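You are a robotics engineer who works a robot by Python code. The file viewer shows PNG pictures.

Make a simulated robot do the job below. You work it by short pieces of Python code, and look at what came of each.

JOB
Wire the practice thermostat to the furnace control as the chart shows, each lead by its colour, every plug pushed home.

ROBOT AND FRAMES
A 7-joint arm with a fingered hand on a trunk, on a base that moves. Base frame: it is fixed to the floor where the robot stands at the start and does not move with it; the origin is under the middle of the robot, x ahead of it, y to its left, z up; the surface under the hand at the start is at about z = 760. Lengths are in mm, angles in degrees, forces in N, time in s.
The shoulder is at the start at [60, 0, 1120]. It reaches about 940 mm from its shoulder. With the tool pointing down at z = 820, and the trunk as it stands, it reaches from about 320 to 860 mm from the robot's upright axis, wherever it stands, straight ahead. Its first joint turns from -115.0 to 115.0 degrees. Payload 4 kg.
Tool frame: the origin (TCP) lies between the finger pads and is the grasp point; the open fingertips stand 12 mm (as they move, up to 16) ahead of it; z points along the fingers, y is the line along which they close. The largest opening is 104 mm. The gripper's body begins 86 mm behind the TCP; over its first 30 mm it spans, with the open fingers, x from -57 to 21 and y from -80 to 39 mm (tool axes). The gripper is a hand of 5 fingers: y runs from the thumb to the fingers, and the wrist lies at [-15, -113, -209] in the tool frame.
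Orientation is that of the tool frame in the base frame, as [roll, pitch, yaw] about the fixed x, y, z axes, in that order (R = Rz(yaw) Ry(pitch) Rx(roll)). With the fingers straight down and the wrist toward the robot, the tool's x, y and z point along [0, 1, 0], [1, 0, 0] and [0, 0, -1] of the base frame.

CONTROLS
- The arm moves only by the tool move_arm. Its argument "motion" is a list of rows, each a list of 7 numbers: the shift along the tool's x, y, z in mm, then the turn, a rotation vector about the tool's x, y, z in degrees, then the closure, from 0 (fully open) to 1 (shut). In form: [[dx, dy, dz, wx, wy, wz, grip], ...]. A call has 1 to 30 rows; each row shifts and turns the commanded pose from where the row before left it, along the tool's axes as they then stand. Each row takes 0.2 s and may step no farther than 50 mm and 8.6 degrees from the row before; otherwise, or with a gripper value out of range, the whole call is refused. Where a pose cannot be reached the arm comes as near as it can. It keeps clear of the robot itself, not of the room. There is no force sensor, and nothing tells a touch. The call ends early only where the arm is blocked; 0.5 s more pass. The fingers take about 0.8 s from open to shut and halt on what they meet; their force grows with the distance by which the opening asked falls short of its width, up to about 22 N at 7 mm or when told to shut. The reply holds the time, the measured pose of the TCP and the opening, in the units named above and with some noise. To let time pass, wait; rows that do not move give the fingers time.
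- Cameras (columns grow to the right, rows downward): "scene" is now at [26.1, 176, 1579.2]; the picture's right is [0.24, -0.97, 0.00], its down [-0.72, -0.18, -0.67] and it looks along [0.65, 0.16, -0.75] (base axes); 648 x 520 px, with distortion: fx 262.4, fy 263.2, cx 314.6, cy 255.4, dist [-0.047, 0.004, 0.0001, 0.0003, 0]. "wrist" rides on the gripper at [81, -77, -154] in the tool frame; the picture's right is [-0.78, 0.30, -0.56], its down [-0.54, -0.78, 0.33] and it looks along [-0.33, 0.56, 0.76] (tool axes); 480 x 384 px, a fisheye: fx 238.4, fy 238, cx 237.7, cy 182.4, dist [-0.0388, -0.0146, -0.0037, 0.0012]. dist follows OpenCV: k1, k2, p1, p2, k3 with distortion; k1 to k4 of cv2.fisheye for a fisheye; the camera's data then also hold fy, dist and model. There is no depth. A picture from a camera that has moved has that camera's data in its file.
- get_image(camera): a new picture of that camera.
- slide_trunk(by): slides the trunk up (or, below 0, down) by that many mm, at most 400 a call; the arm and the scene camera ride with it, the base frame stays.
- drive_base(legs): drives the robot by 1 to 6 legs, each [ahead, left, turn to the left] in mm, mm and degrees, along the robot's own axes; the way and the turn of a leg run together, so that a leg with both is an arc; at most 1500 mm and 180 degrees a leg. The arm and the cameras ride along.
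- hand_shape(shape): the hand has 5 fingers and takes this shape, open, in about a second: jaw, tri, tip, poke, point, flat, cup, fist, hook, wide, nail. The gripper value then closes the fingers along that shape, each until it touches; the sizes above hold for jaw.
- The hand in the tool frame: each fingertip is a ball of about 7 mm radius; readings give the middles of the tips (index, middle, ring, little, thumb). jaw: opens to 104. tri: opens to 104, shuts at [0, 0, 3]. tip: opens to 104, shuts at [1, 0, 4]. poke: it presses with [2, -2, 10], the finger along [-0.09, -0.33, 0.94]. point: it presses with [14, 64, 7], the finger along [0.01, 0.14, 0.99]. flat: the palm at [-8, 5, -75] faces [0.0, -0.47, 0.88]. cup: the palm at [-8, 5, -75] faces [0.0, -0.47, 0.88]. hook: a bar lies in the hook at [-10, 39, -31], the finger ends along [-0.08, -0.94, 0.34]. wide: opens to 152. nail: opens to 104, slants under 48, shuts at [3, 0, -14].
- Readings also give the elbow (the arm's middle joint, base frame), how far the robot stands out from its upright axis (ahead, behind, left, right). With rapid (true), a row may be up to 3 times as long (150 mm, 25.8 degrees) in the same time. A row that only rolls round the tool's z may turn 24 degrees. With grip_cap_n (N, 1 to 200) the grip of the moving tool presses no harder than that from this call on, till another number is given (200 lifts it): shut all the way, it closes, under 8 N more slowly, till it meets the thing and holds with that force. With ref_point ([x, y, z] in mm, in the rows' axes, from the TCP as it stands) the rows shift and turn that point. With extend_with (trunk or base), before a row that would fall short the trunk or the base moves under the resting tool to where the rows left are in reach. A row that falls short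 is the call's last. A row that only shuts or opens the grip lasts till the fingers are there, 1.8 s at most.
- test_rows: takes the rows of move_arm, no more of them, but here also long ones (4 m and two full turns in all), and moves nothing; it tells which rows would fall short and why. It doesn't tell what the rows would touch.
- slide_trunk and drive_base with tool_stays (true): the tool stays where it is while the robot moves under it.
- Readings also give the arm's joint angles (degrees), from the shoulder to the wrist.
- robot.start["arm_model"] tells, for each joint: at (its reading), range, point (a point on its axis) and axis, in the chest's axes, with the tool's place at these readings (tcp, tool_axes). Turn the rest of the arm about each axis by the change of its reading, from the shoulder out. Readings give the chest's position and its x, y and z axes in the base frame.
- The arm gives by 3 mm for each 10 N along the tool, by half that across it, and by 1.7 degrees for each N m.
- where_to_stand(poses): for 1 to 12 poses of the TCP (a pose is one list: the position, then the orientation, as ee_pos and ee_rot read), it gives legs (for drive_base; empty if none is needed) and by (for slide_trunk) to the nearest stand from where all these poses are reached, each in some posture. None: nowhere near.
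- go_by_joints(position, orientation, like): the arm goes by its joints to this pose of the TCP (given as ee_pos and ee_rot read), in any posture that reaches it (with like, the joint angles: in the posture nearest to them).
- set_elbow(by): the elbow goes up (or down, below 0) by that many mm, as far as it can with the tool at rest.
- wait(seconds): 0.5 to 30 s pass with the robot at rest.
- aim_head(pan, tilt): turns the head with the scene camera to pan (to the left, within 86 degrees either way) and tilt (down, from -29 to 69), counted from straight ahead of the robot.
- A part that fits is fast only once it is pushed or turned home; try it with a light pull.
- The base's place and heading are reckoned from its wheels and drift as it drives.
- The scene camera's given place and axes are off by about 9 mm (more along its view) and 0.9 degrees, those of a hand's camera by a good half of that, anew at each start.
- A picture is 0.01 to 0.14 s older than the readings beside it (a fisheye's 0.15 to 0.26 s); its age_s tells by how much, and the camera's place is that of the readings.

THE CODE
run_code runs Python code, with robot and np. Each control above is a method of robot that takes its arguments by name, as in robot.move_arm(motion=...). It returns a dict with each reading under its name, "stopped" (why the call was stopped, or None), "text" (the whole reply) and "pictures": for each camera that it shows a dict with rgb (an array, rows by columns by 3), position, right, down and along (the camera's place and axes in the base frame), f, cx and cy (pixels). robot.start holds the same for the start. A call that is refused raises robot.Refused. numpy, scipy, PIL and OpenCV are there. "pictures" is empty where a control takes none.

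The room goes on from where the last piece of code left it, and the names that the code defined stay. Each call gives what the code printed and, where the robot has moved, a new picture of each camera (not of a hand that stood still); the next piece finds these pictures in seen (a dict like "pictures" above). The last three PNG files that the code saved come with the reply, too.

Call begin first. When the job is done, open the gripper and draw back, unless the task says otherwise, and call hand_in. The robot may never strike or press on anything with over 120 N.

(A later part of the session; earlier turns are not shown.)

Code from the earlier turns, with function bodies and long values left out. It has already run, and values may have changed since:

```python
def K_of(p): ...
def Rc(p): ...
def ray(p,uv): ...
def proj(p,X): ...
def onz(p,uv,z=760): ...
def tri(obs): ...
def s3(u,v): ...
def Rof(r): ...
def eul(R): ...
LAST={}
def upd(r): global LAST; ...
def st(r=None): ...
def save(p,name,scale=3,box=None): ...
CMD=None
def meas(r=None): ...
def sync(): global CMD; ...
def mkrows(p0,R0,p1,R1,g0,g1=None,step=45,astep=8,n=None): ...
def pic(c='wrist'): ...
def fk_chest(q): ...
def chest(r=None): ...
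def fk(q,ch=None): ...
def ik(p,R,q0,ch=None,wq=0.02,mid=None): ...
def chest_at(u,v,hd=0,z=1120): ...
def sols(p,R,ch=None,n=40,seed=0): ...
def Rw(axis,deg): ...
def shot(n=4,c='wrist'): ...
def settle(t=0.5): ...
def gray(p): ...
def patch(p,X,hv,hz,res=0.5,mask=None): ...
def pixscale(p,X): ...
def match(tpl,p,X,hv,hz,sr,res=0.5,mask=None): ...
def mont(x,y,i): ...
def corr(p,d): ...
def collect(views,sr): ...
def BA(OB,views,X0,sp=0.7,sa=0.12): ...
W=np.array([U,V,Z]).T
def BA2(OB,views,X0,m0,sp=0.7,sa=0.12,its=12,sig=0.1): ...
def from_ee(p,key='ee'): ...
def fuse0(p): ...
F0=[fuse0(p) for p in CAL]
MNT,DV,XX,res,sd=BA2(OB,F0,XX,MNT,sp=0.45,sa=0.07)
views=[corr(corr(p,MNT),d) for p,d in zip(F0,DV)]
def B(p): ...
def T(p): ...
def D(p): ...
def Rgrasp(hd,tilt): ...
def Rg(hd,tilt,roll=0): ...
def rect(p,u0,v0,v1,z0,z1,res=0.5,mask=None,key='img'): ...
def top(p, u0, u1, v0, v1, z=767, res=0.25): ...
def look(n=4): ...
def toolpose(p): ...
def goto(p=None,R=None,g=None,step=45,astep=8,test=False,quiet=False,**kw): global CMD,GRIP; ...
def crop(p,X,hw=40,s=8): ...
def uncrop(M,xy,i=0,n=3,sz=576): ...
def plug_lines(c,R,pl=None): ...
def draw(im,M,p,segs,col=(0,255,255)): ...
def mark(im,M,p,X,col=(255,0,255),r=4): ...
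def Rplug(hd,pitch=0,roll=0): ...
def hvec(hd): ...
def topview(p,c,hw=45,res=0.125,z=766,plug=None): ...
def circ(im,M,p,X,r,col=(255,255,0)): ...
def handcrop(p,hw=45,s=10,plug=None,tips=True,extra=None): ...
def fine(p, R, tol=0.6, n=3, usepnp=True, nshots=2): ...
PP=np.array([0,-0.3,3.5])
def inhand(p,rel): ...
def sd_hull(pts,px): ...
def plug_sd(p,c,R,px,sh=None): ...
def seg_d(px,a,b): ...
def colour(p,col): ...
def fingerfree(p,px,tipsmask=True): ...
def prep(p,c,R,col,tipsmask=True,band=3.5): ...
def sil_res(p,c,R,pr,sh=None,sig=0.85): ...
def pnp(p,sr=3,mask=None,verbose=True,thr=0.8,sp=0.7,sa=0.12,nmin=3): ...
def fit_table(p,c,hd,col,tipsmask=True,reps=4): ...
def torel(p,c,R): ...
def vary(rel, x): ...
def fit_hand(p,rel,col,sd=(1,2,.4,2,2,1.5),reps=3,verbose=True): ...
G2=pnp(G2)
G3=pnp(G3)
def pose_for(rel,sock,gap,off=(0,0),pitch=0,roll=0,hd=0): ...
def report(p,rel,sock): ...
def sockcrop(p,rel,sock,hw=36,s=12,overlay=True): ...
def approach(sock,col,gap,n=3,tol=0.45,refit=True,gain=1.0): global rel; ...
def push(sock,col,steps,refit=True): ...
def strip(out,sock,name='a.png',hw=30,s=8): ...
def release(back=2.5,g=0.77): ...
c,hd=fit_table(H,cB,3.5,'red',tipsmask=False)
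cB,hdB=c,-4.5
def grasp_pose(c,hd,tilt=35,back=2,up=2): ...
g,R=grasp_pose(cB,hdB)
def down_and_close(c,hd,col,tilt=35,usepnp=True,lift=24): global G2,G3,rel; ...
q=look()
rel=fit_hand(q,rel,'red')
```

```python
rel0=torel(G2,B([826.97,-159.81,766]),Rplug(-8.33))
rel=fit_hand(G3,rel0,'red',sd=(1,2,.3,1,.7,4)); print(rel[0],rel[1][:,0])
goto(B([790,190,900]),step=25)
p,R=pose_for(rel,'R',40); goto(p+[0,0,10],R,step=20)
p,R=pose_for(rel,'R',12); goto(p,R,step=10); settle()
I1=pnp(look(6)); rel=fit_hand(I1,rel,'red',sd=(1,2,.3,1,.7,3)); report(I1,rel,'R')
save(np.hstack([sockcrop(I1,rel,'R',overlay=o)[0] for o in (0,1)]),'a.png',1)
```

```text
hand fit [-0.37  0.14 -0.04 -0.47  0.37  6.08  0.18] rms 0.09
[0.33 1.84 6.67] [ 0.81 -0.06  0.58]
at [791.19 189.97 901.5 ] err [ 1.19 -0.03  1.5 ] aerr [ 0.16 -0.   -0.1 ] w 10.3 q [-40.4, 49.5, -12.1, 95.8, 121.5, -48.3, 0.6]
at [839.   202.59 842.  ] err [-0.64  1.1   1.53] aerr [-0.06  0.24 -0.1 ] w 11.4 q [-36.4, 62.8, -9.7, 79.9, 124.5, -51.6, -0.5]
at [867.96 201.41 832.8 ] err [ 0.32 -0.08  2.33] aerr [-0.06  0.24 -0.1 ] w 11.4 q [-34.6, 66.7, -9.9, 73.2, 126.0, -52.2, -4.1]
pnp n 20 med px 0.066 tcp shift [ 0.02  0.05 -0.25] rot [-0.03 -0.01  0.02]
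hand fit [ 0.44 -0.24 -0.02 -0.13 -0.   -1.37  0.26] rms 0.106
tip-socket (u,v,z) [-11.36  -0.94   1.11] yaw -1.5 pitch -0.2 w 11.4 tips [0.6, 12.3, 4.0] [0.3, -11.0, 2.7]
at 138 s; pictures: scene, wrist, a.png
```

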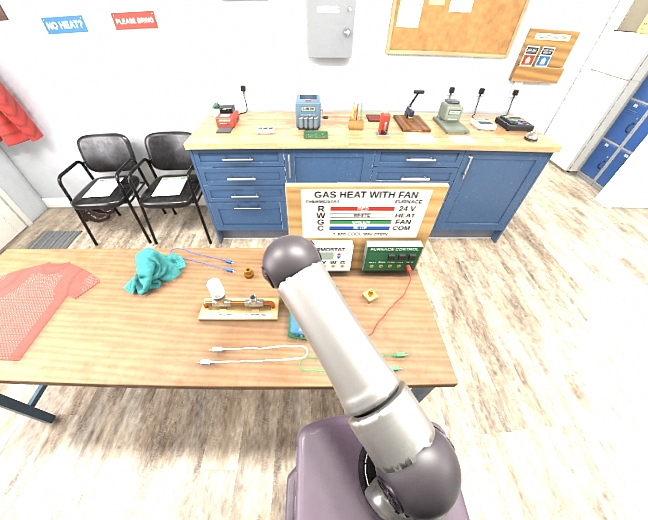

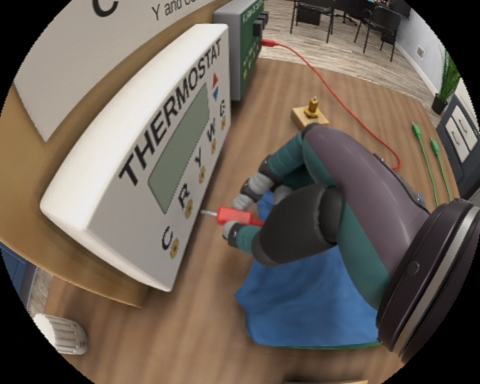

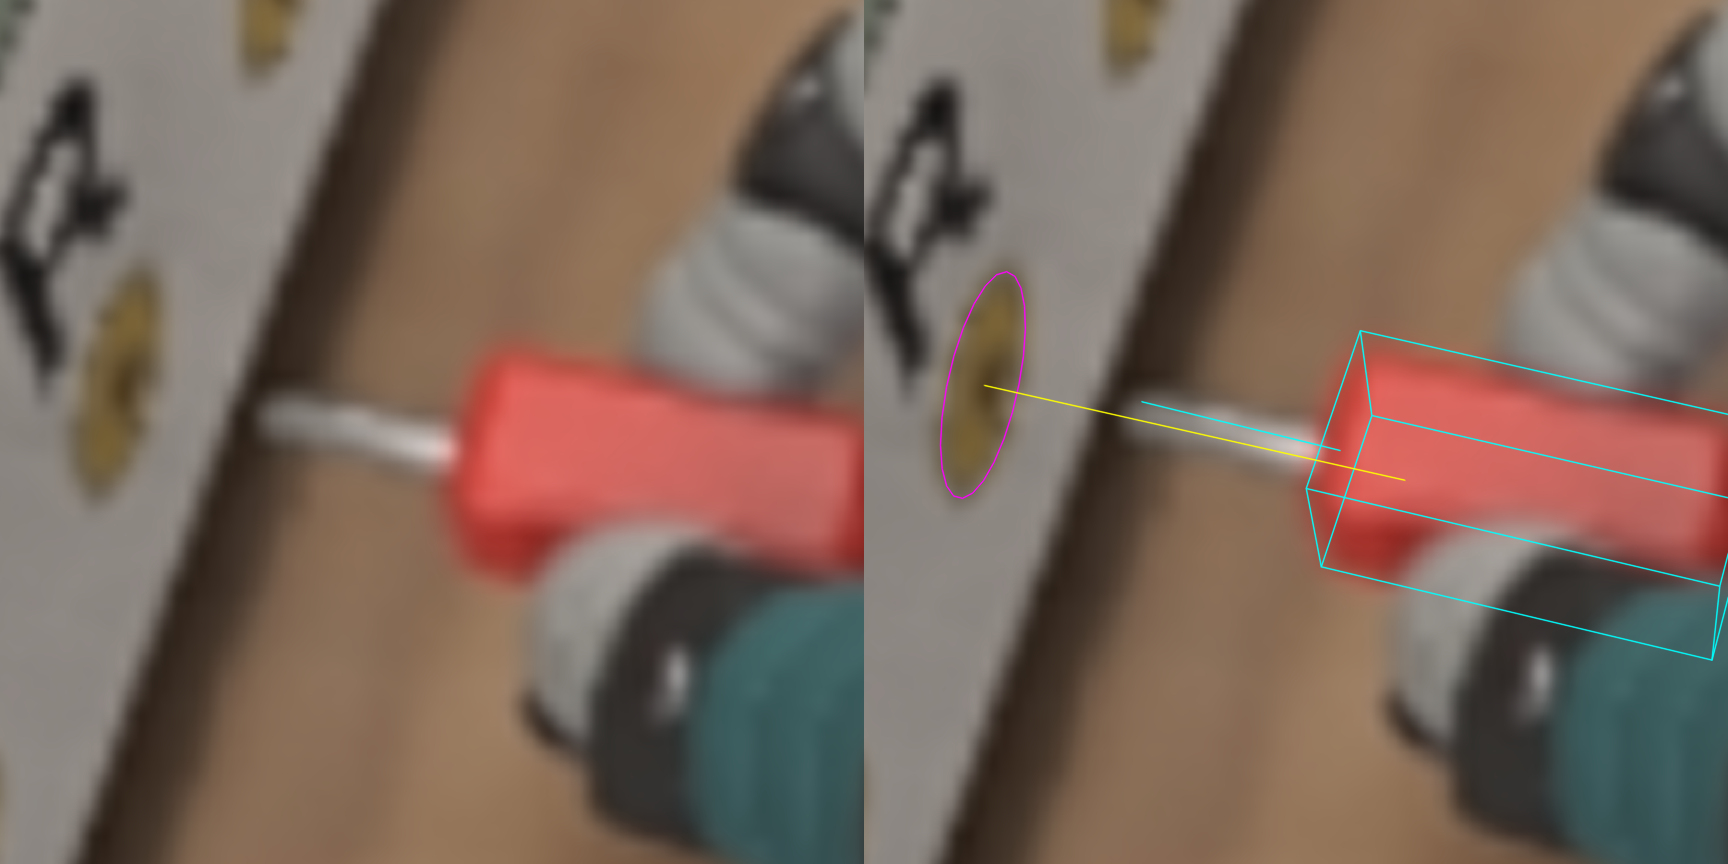

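```python
BIAS=np.array([0,0.8,0])
q,r2=approach('R','red',3,gain=0.8); rel=r2
out=[(q,r2)]+push('R','red',[3,3,3]); strip(out,'R')
```

```text
n 20 tip-socket (u,v,z) [-11.56  -0.51   1.02] yaw -1.0 pitch -0.4 w 11.0 tips [0.6, 12.3, 4.0] [1.3, -11.3, 2.9]
at [878.12 202.81 833.2 ] err [1.91 1.55 3.55] aerr [ 0.02  0.14 -0.05] w 11.0 q [-33.8, 67.5, -9.5, 70.9, 126.2, -52.8, -5.5]
n 19 tip-socket (u,v,z) [-2.12  0.09  1.38] yaw -1.3 pitch -0.5 w 11.0 tips [0.6, 12.3, 4.0] [1.3, -11.3, 2.9]
n 18 tip-socket (u,v,z) [-3.33 -1.04  0.59] yaw -1.4 pitch -0.3 w 11.0 tips [0.6, 12.3, 4.0] [1.3, -11.3, 2.9]
n 18 tip-socket (u,v,z) [-3.39 -1.19 -0.39] yaw -1.5 pitch -0.3 w 11.0 tips [0.6, 12.3, 4.0] [1.3, -11.3, 2.9]
lag [-0.3 -0.2 -2.1] slip [ 0.1 -0.1 -0.2] tip-socket (u,v,z) [-0.3  -1.29 -0.76] yaw -1.3 pitch -0.5 w 11.0 tips [0.6, 12.3, 4.0] [1.3, -11.3, 2.9]
lag [ 0.1 -0.7 -2. ] slip [ 0.1 -0.3 -0. ] tip-socket (u,v,z) [ 2.17 -1.51 -0.09] yaw -2.3 pitch 0.8 w 10.9 tips [0.6, 12.3, 4.0] [1.3, -11.3, 2.9]
lag [ 0.3 -0.5 -2.5] slip [-0.8 -0.1 -0. ] tip-socket (u,v,z) [ 4.18 -0.93  0.83] yaw -1.2 pitch 1.6 w 9.1 tips [1.0, 10.9, 4.2] [-0.7, -9.5, 2.0]
at 145 s; pictures: scene, wrist, a.png
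```

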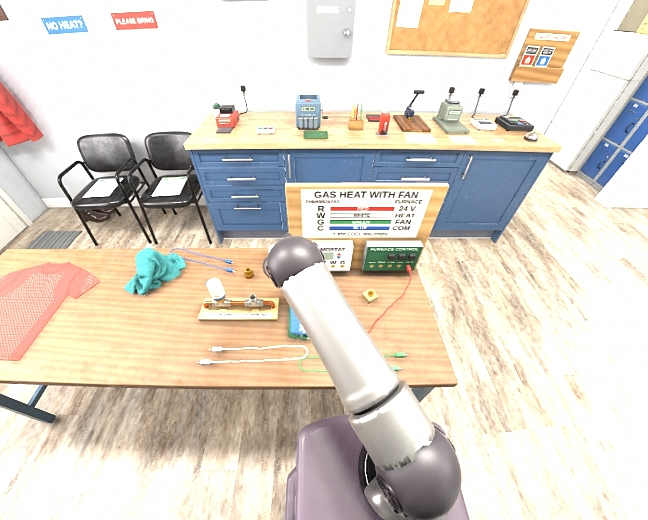

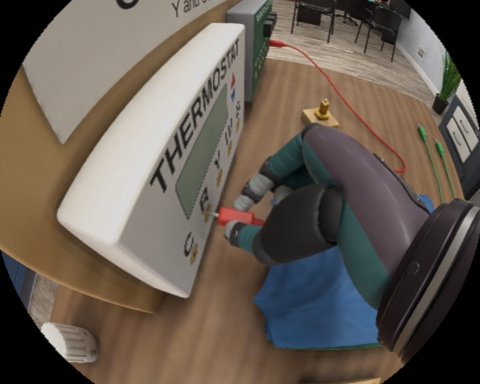

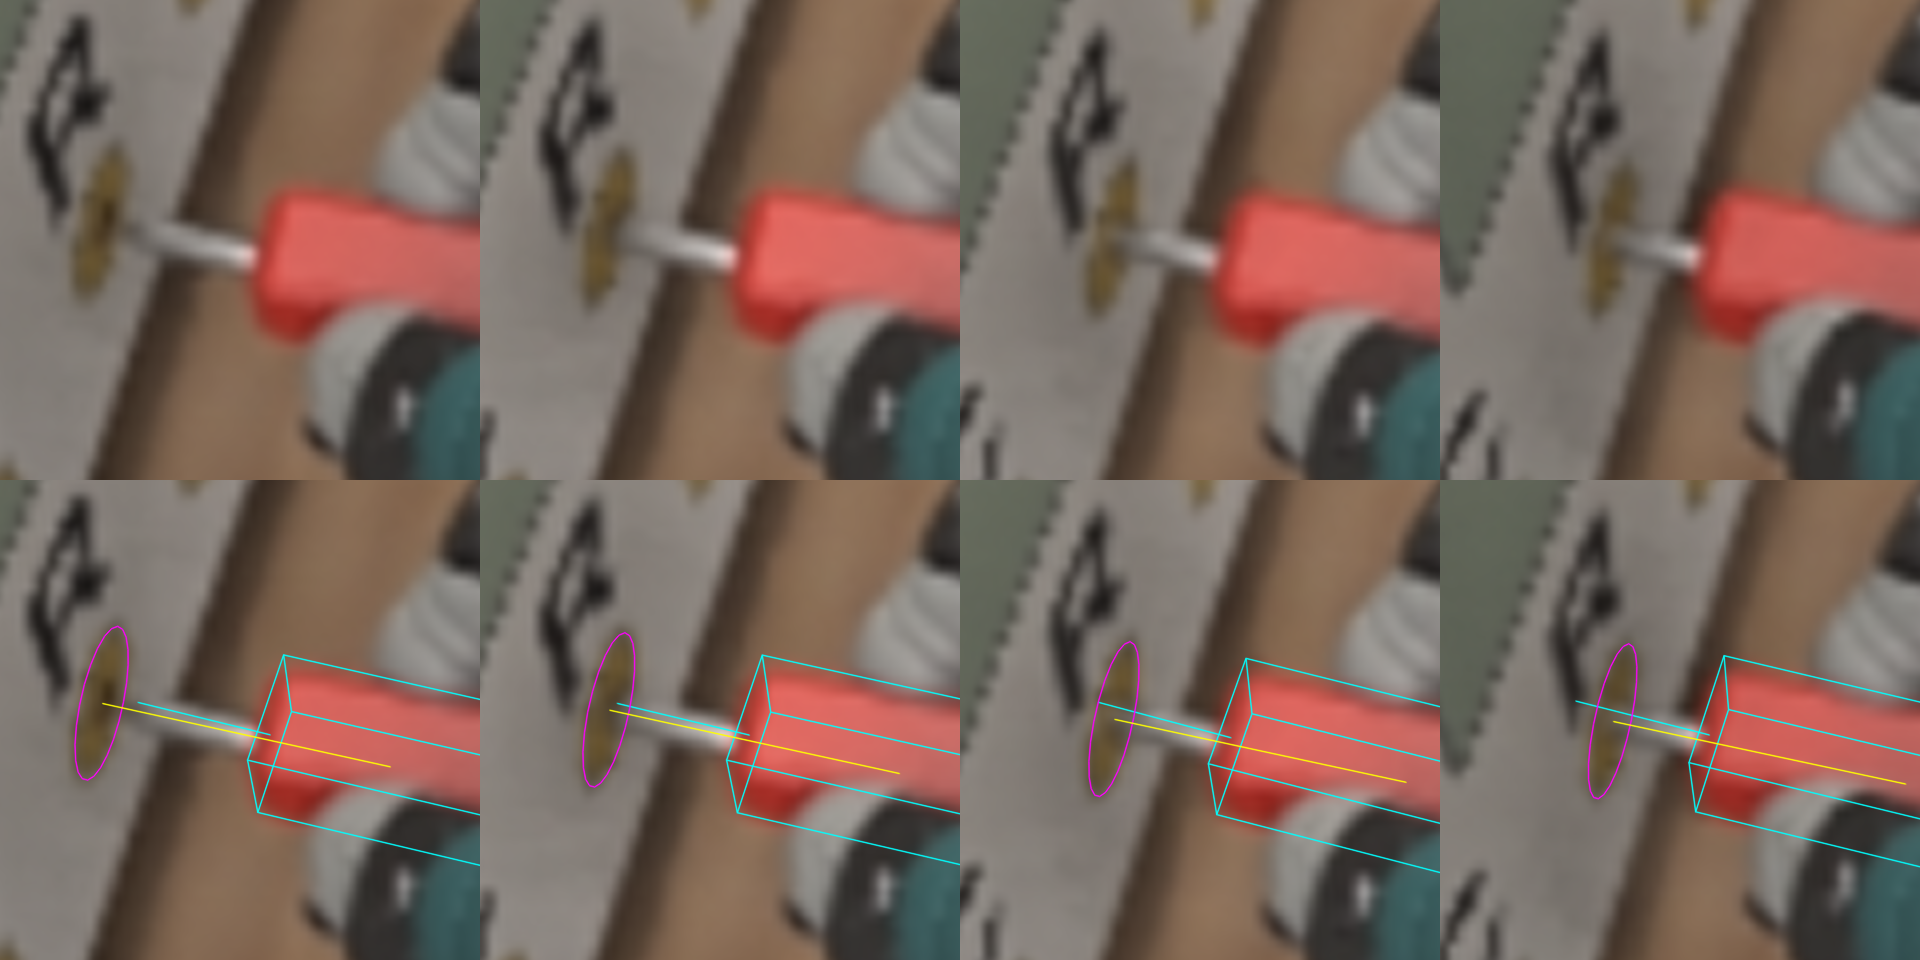

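```python
out=push('R','red',[3,3,3,3]); strip(out,'R')
```

```text
lag [ 0.2 -0.6 -2.4] slip [-1.1 -0.3 -0.1] tip-socket (u,v,z) [6.64 0.63 4.12] yaw 2.3 pitch 9.0 w 9.0 tips [1.0, 10.9, 4.2] [-1.8, -10.1, 1.8]
lag [ 2.  -0.5 -2.4] slip [-1.6 -0.3 -0.2] tip-socket (u,v,z) [7.36 0.66 3.99] yaw 2.4 pitch 8.7 w 9.0 tips [1.2, 12.1, 3.7] [-1.8, -10.1, 1.8]
at [891.52 201.33 831.5 ] err [-2.15  0.59  3.42] aerr [-0.05  0.34 -0.3 ] w 9.0 q [-32.2, 69.2, -8.7, 67.1, 126.5, -54.0, -7.7]
lag [ 3.1 -0.1 -2.8] slip [-2.6 -0.3 -0.2] tip-socket (u,v,z) [ 8.57 -1.04  0.29] yaw -0.3 pitch 0.3 w 9.0 tips [1.2, 12.1, 3.7] [-2.8, -9.4, 2.0]
at [893.96 200.43 831.9 ] err [-2.7  -0.31  3.82] aerr [-0.05  0.34 -0.3 ] w 9.0 q [-32.0, 69.6, -8.5, 66.2, 126.7, -54.3, -8.2]
lag [ 2.2 -0.4 -2.7] slip [-1.9 -0.1  0. ] tip-socket (u,v,z) [13.18 -0.96 -0.24] yaw -1.0 pitch -0.9 w 9.0 tips [1.2, 12.1, 3.7] [-0.9, -10.2, 2.2]
at 150 s; pictures: scene, wrist, a.png
```

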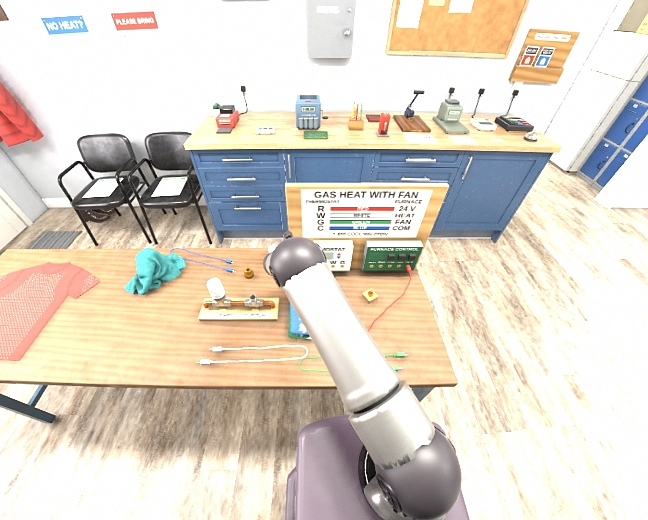

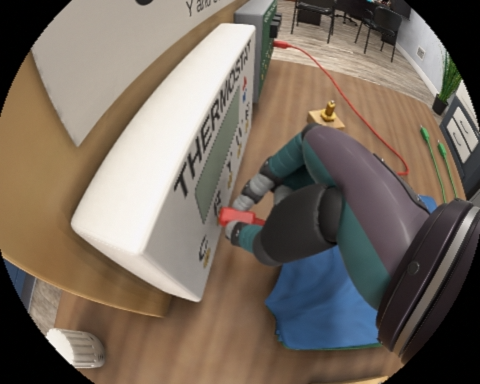

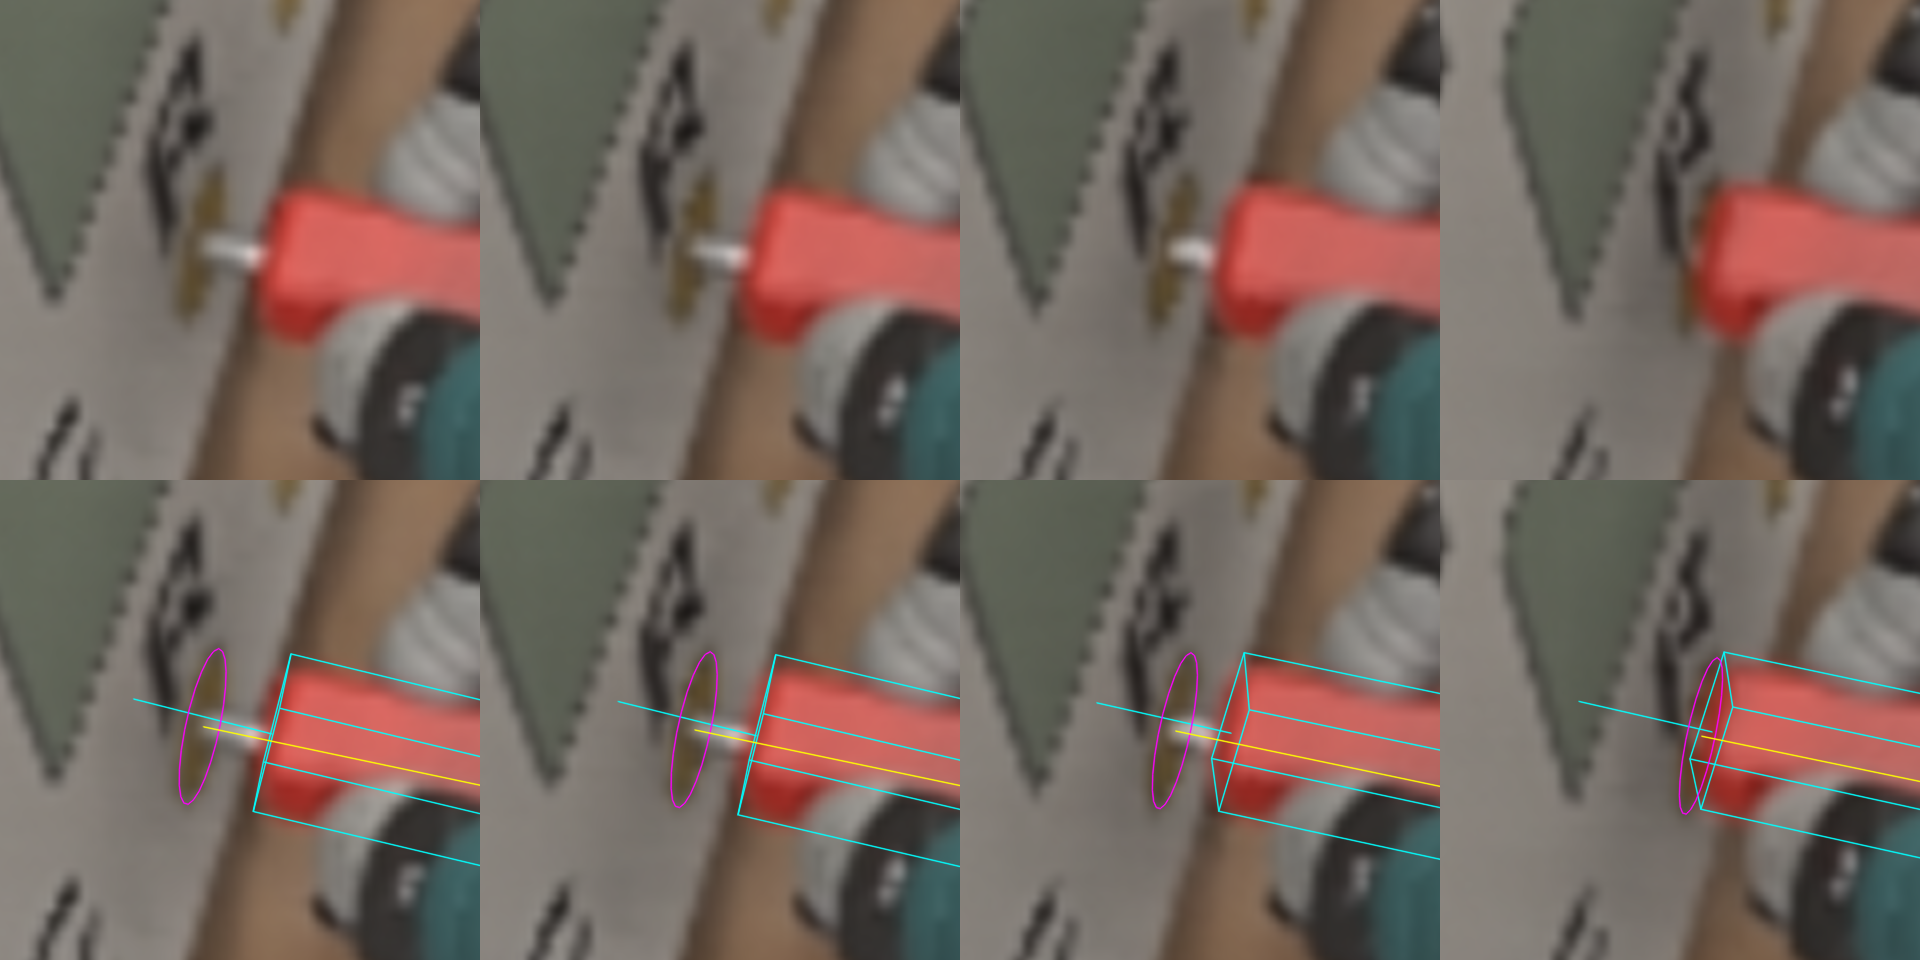

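```python
out=push('R','red',[2.5,-7,4.5]); strip(out,'R')
release(back=3)
goto(B([760,150,920]),Rg(0,45),g=0.7); settle(); H=pnp(look()); save(H,'b.png',3)
```

```text
at [895.44 201.26 830.4 ] err [-3.72  0.52  2.32] aerr [-0.05  0.34 -0.3 ] w 9.0 q [-31.8, 69.7, -8.5, 65.9, 126.7, -54.4, -8.4]
lag [ 4.1 -0.2 -2.5] slip [-2.  -0.2 -0.2] tip-socket (u,v,z) [13.56 -1.28 -1.02] yaw -1.1 pitch -1.9 w 9.0 tips [1.2, 12.1, 3.7] [-0.9, -10.2, 2.2]
lag [ 0.1 -0.3 -2.3] slip [0.8 0.4 0. ] tip-socket (u,v,z) [13.52 -1.32 -0.31] yaw -2.6 pitch -0.4 w 8.8 tips [1.4, 10.9, 3.6] [1.2, -11.3, 3.0]
lag [ 2.3  0.  -2.2] slip [-0.3 -0.1 -0. ] tip-socket (u,v,z) [14.75 -1.43 -0.62] yaw -1.2 pitch -0.7 w 9.1 tips [0.0, 11.5, 4.4] [0.4, -9.8, 1.8]
w 25.8
at [759.97 150.24 922.6 ] err [-0.03  0.24  2.6 ] aerr [ 0.14 -0.   -0.07] w 30.3 q [-48.6, 45.9, -21.8, 110.0, 108.2, -41.4, 22.8]
pnp n 45 med px 0.027 tcp shift [-0.33 -0.19  0.09] rot [-0.03 -0.    0.04]
at 162 s; pictures: scene, wrist, a.png, b.png
```

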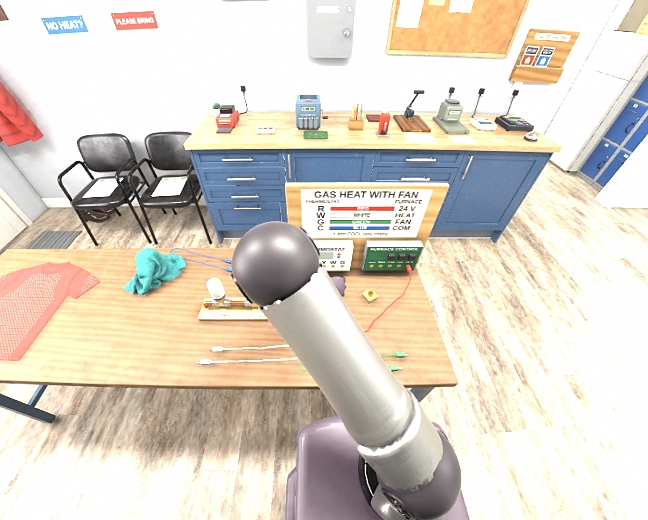

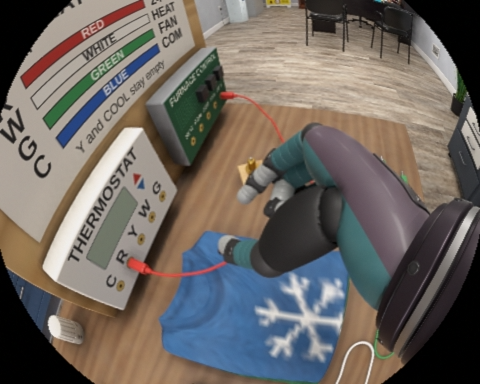

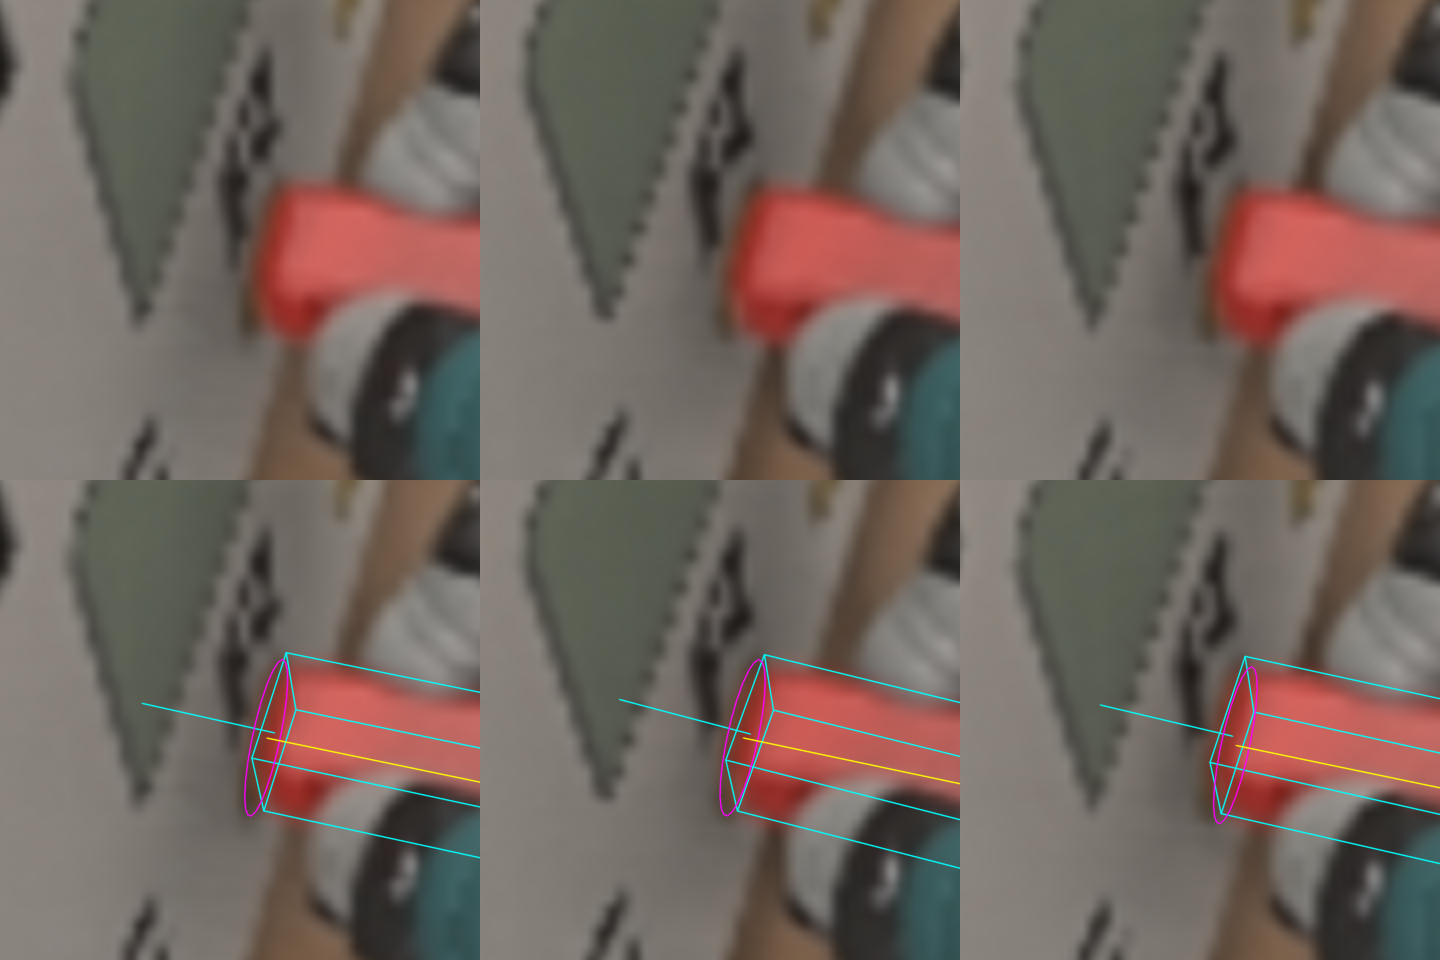

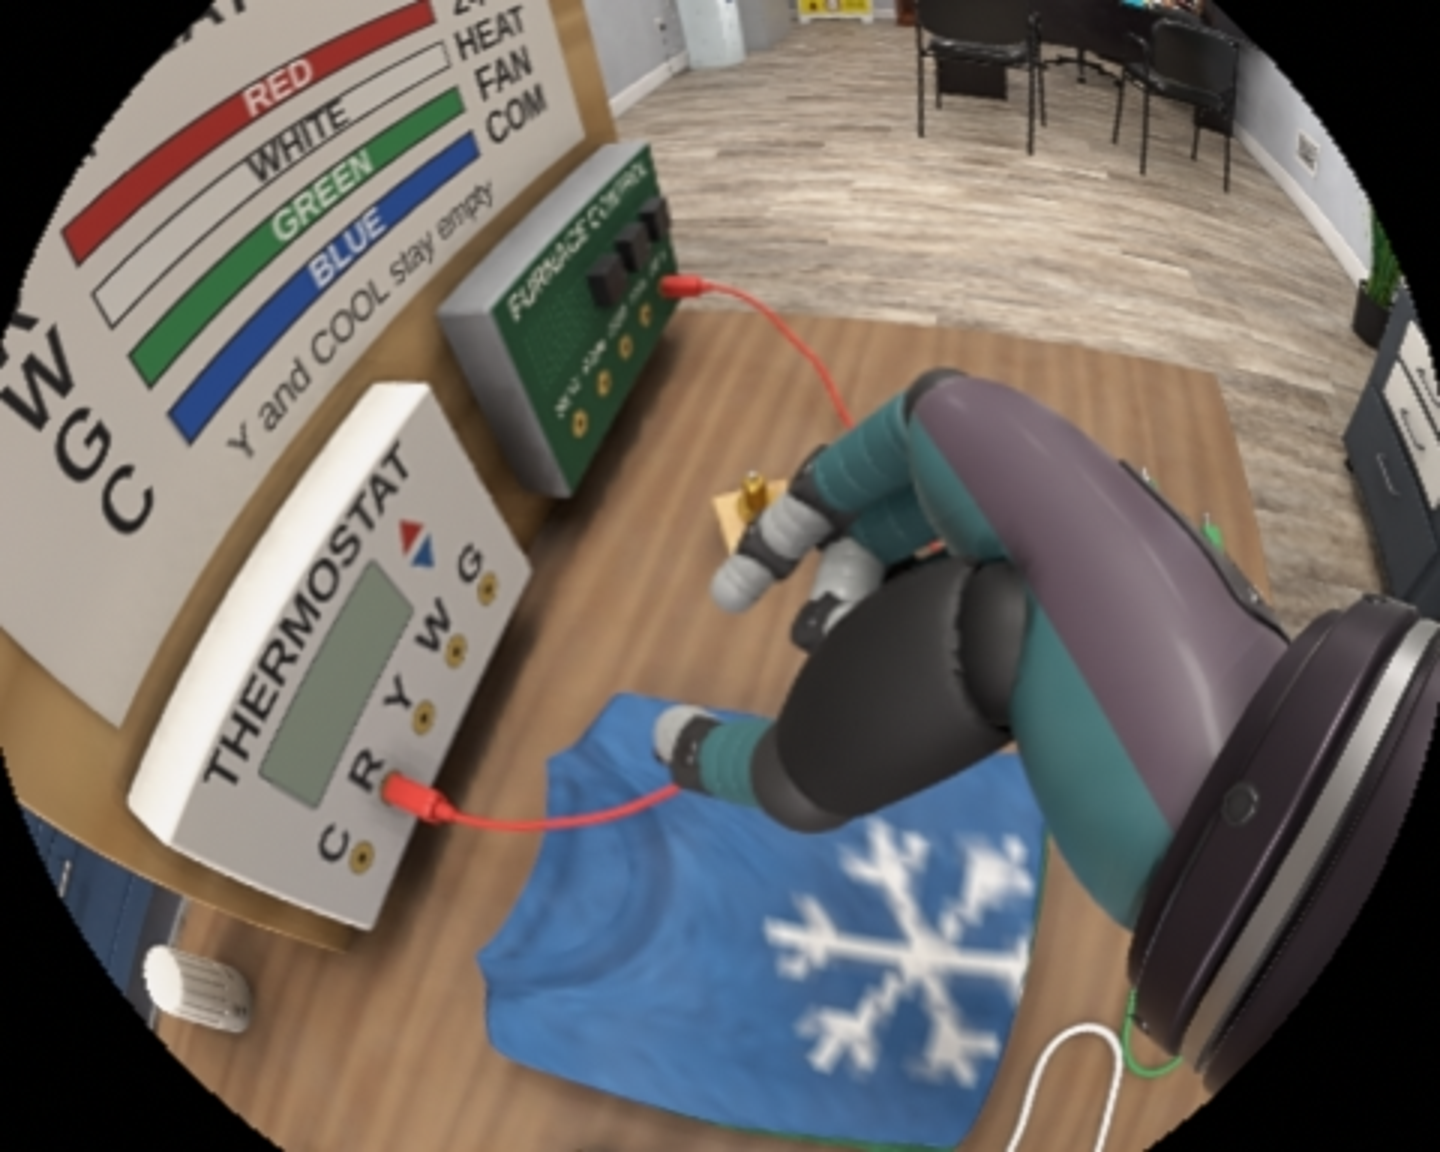

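```python
print('green est',T(onz(seen['scene'],[(401,355),(395,369)],766)))
blk=[top(p,750,850,-65,35,775,.2) for p in (corr(corr(F0[1],MNT),DV[1]),views[3])]
Xt,e=tri([(views[1],(730.5-480,343)),(views[3],(1729-1440,351)),(views[5],(731-480,727-384))]); print('brass top',T(Xt),e)
goto(B([650,20,950]),Rg(-45,35))
goto(B([580,0,860]),Rg(-90,35)); settle(); H=look(); save(H,'a.png',3)
save(top(H,520,640,-130,30,766,.15),'b.png',1); save(np.hstack(blk),'c.png',1)
```

```text
green est [[597.16 -65.04 766.  ]
 [552.32 -36.17 766.  ]]
brass top [801.56  -8.81 817.29] [array([-0.4,  1. ]), array([-0.5, -1. ]), array([0.5, 0.2])]
at [649.23  19.12 951.8 ] err [-0.77 -0.88  1.8 ] aerr [ 0.2   0.08 -0.15] w 30.3 q [-33.9, 36.7, -18.0, 110.6, 143.1, -63.5, 9.8]
at [581.51  -0.06 861.9 ] err [ 1.51 -0.06  1.9 ] aerr [ 0.1  -0.   -0.01] w 30.3 q [-11.2, 52.0, -2.1, 100.3, 159.9, -73.9, 34.9]
at 166 s; pictures: scene, wrist, a.png, b.png, c.png
```

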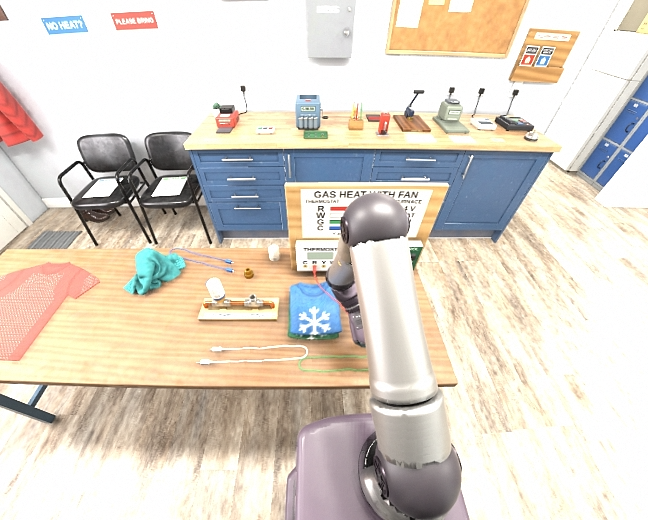

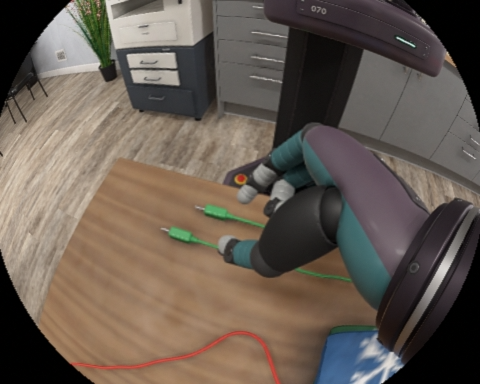

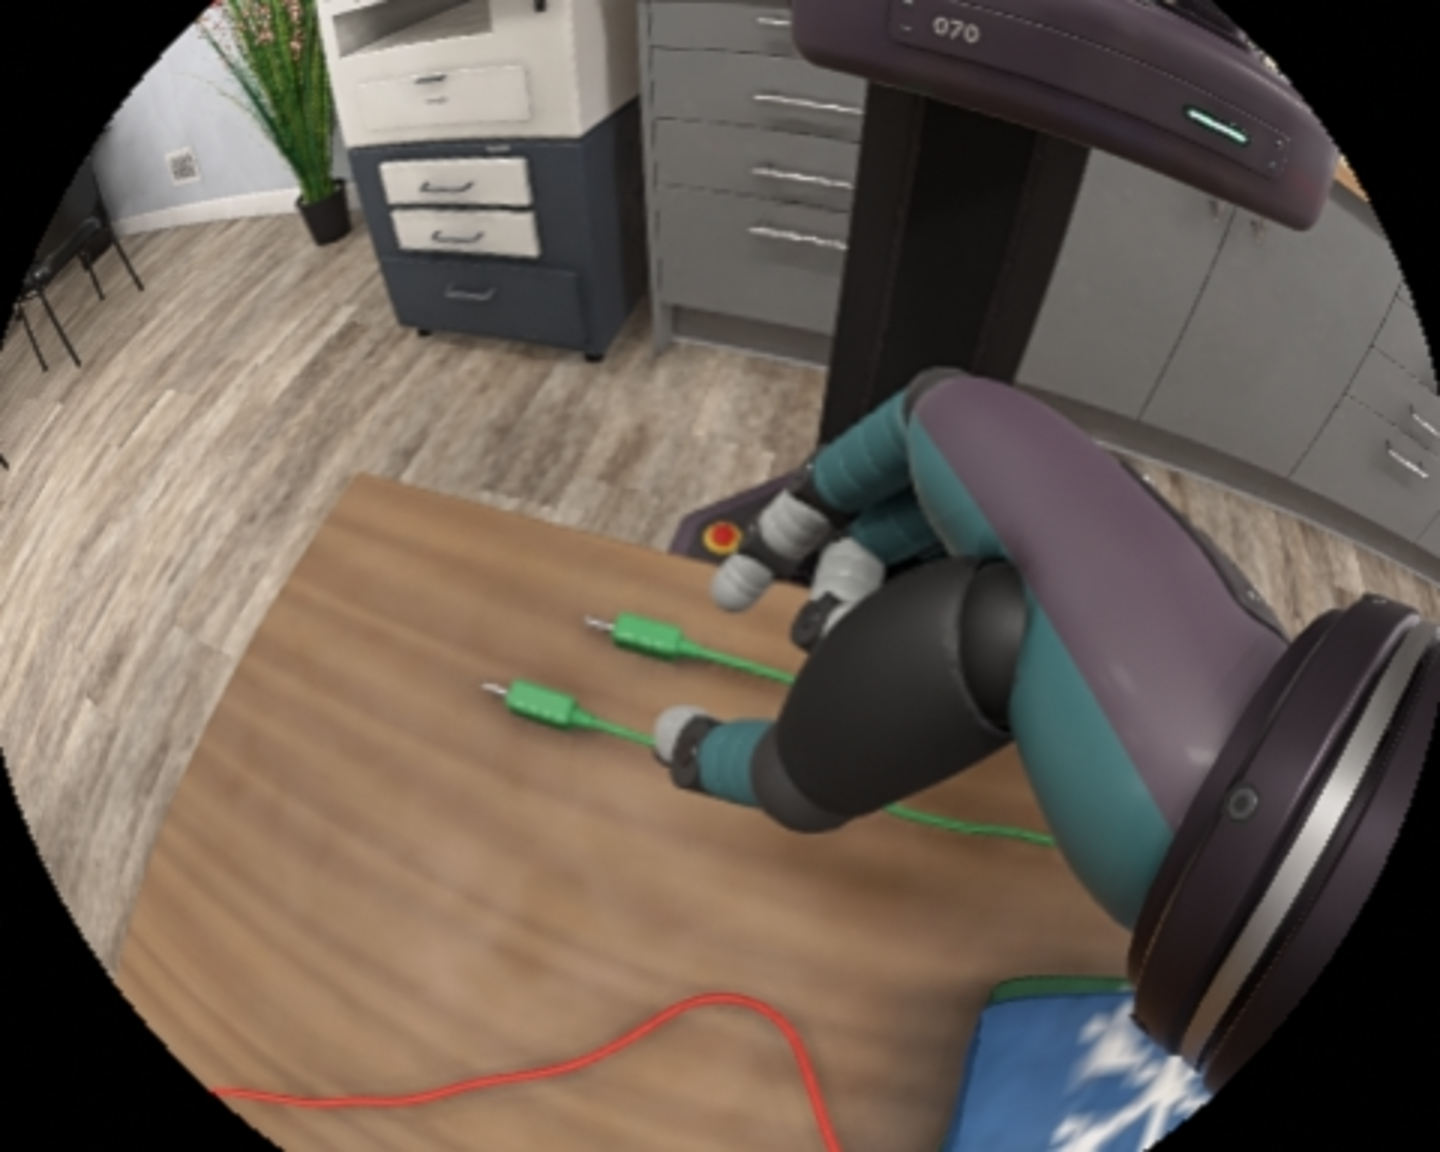

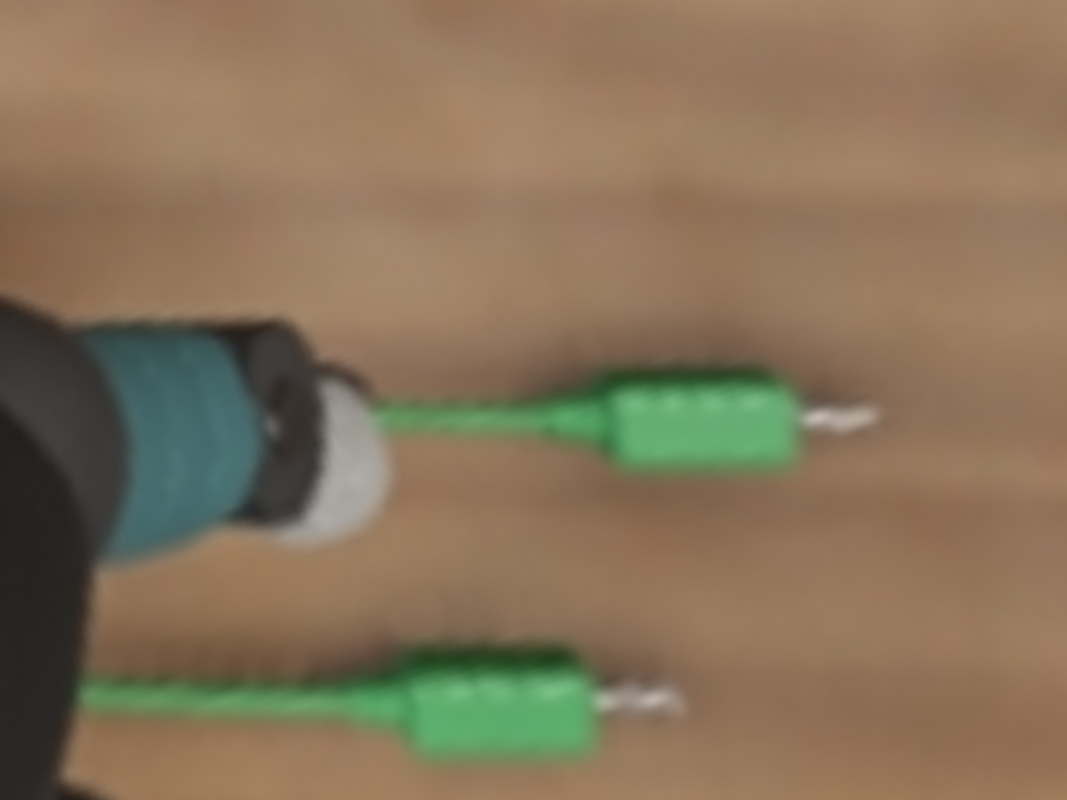

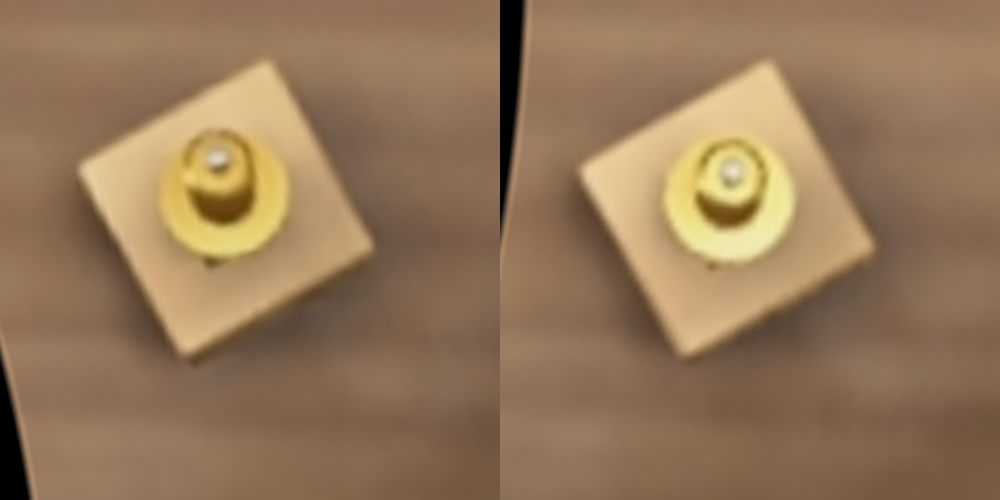

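```python
c1,h1=fit_table(H,[577,-75],-90,'green',tipsmask=False); c2,h2=fit_table(H,[534.5,-45],-90,'green',tipsmask=False)
g,R=grasp_pose(c1,h1); goto(g,R,test=True)
goto(g+[0,0,35],R,g=0.72)
down_and_close(c1,h1,'green',usepnp=False); st()
```

```text
table fit [577.11 -74.02 -90.56  -0.08] rms 0.056
table fit [534.61 -44.23 -91.12  -0.14] rms 0.065
every row is in reach
fingertips at the last pose, as now bent (base frame): [[553.0, 81.0, 769.0], [569.0, 123.0, 806.0], [567.0, 141.0, 803.0], [565.0, 154.0, 802.0], [596.0, 94.0, 770.0]]
at [576.75 -68.32 806.4 ] err [-0.1   1.69  0.53] aerr [0.   0.08 0.29] w 28.9 q [2.8, 59.8, 4.0, 98.8, 147.4, -68.7, 38.2]
table fit [576.46 -72.62 -90.8   -0.  ] rms 0.074
corr [-0.32  0.08 -0.63]
down [ 0.69 -1.27  1.07]
[1.0, 8.6, 3.2] [2.1, -11.4, 2.2] 10.6
table fit [576.79 -74.43 -90.63  -0.07] rms 0.091
[0.78 0.57 7.17] [ 0.82 -0.    0.57]
hand fit [-0.62 -0.07  0.04 -3.16  7.07  2.28  0.06] rms 0.073
[0.29 0.64 6.79] [ 0.74 -0.04  0.67] [2.2, 10.0, 3.5] [0.9, -12.0, 2.4] 11.6
{'time_s': 176.8, 'ee_pos': [573.3, 89.0, 793.9], 'ee_rot': [180.0, -34.9, -75.0], 'width': 11.6, 'joint angles': [3.2, 62.0, 4.3, 97.6, 147.0, -67.9, 39.0], 'elbow': [535.1, 193.2, 1287.2], 'robot x, y, heading': [176.0, 111.5, 15.5], 'chest position': [177.5, 112.9, 1119.6]}
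at 177 s; pictures: scene, wrist, a.png
```

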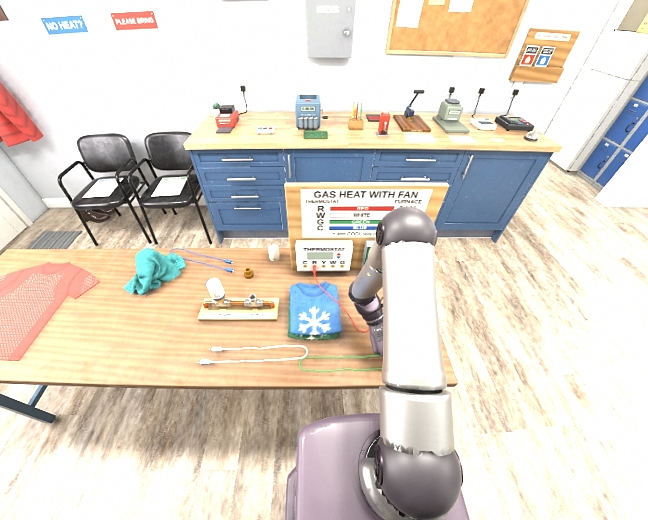

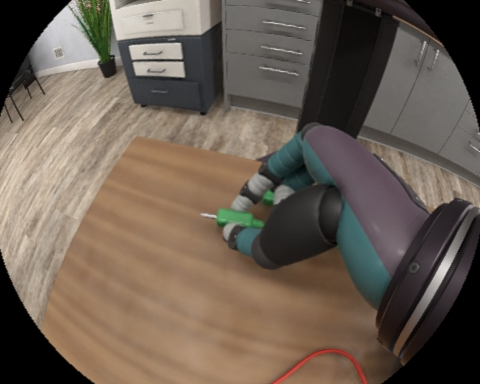

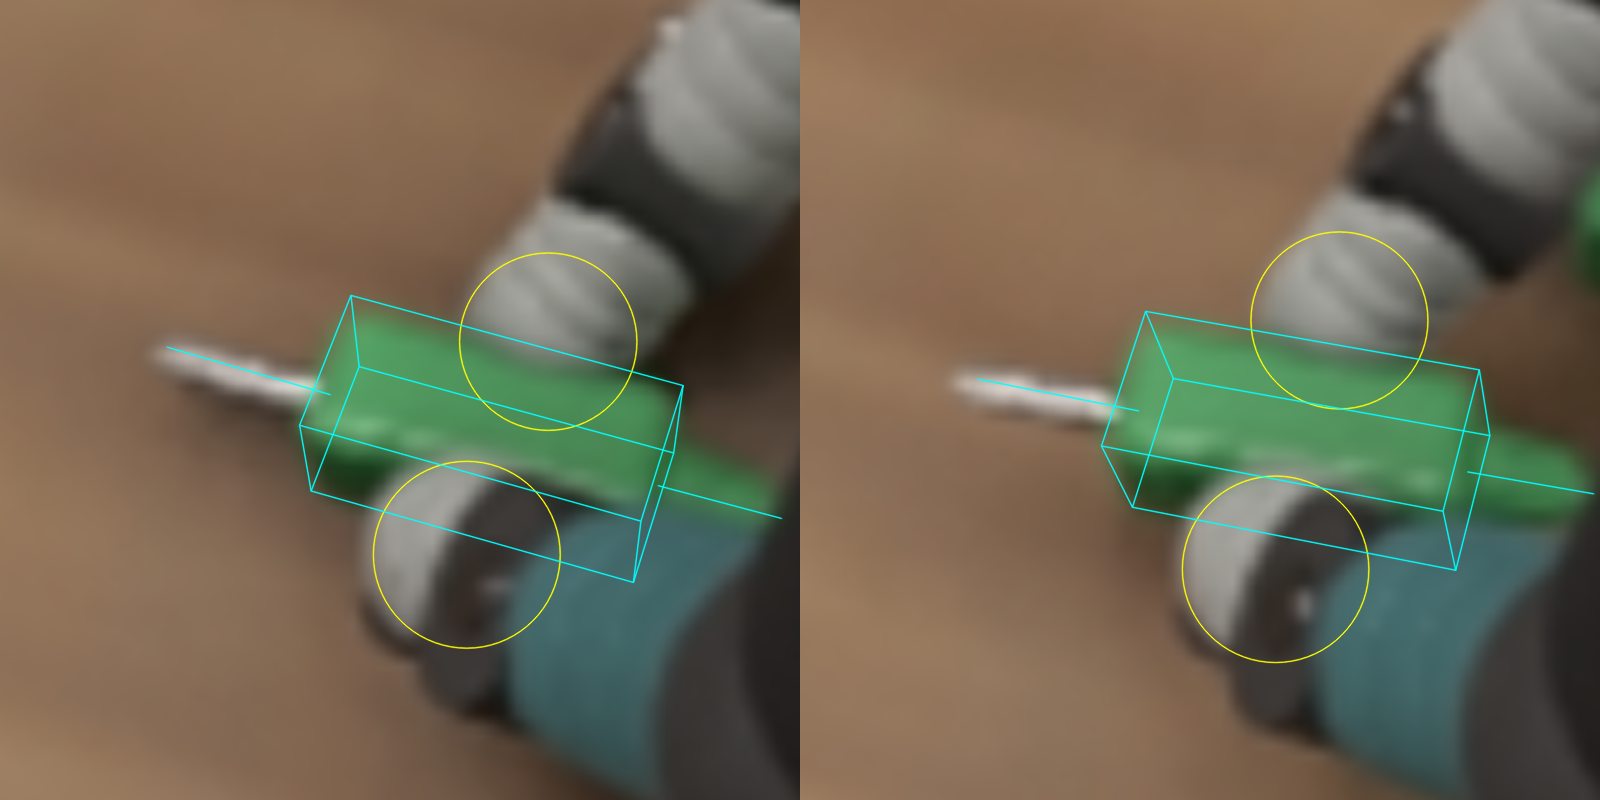

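```python
SDH=(1,2,.3,1,.5,4)
rel0=torel(G2,B([576.79,-74.43,766]),Rplug(-90.63))
rel=fit_hand(G3,rel0,'green',sd=SDH); print(rel[0],rel[1][:,0])
goto(B([590,-50,880]),step=20)
goto(B([680,70,920]),Rg(0,35),step=20,astep=6)
goto(B([790,90,890]),step=20)
p,R=pose_for(rel,'G',40); goto(p+[0,0,10],R,step=20)
p,R=pose_for(rel,'G',12); goto(p,R,step=10); settle()
I1=pnp(look(6)); rel=fit_hand(I1,rel,'green',sd=SDH); report(I1,rel,'G')
save(np.hstack([sockcrop(I1,rel,'G',overlay=o)[0] for o in (0,1)]),'a.png',1)
```

```text
hand fit [-0.64 -0.11 -0.02 -1.45  1.37  4.71  0.04] rms 0.077
[0.25 0.67 6.83] [ 0.8  -0.08  0.59]
at [588.92 -48.68 882.2 ] err [-1.08  1.32  2.2 ] aerr [ 0.1  -0.   -0.03] w 11.8 q [2.9, 49.7, 7.3, 99.9, 149.8, -77.8, 36.1]
at [678.55  70.92 923.4 ] err [-1.45  0.92  3.4 ] aerr [-0.08  0.2   0.03] w 11.8 q [-13.9, 33.3, 10.4, 126.8, 91.5, -52.4, 22.2]
at [789.82  89.8  891.5 ] err [-0.18 -0.2   1.5 ] aerr [-0.08  0.2  -0.07] w 11.8 q [-12.2, 46.7, 9.5, 104.8, 94.5, -52.4, 10.9]
at [839.21  91.8  842.7 ] err [-0.31 -0.32  2.16] aerr [ 0.05  0.04 -0.02] w 11.8 q [-11.9, 58.2, 9.1, 91.0, 96.7, -53.4, 11.1]
at [867.95  92.44 832.3 ] err [0.44 0.32 1.76] aerr [ 0.04 -0.06 -0.02] w 11.8 q [-11.2, 62.0, 9.3, 84.5, 97.5, -53.6, 7.5]
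pnp n 16 med px 0.034 tcp shift [ 0.33 -0.79  0.44] rot [-0.05 -0.02 -0.02]
hand fit [ 1.13 -0.15 -0.09  0.38  0.17 -6.06  0.11] rms 0.07
tip-socket (u,v,z) [-11.53  -2.62   1.93] yaw -6.0 pitch -0.1 w 11.8 tips [2.2, 10.0, 3.5] [1.6, -11.6, 1.6]
at 187 s; pictures: scene, wrist, a.png
```

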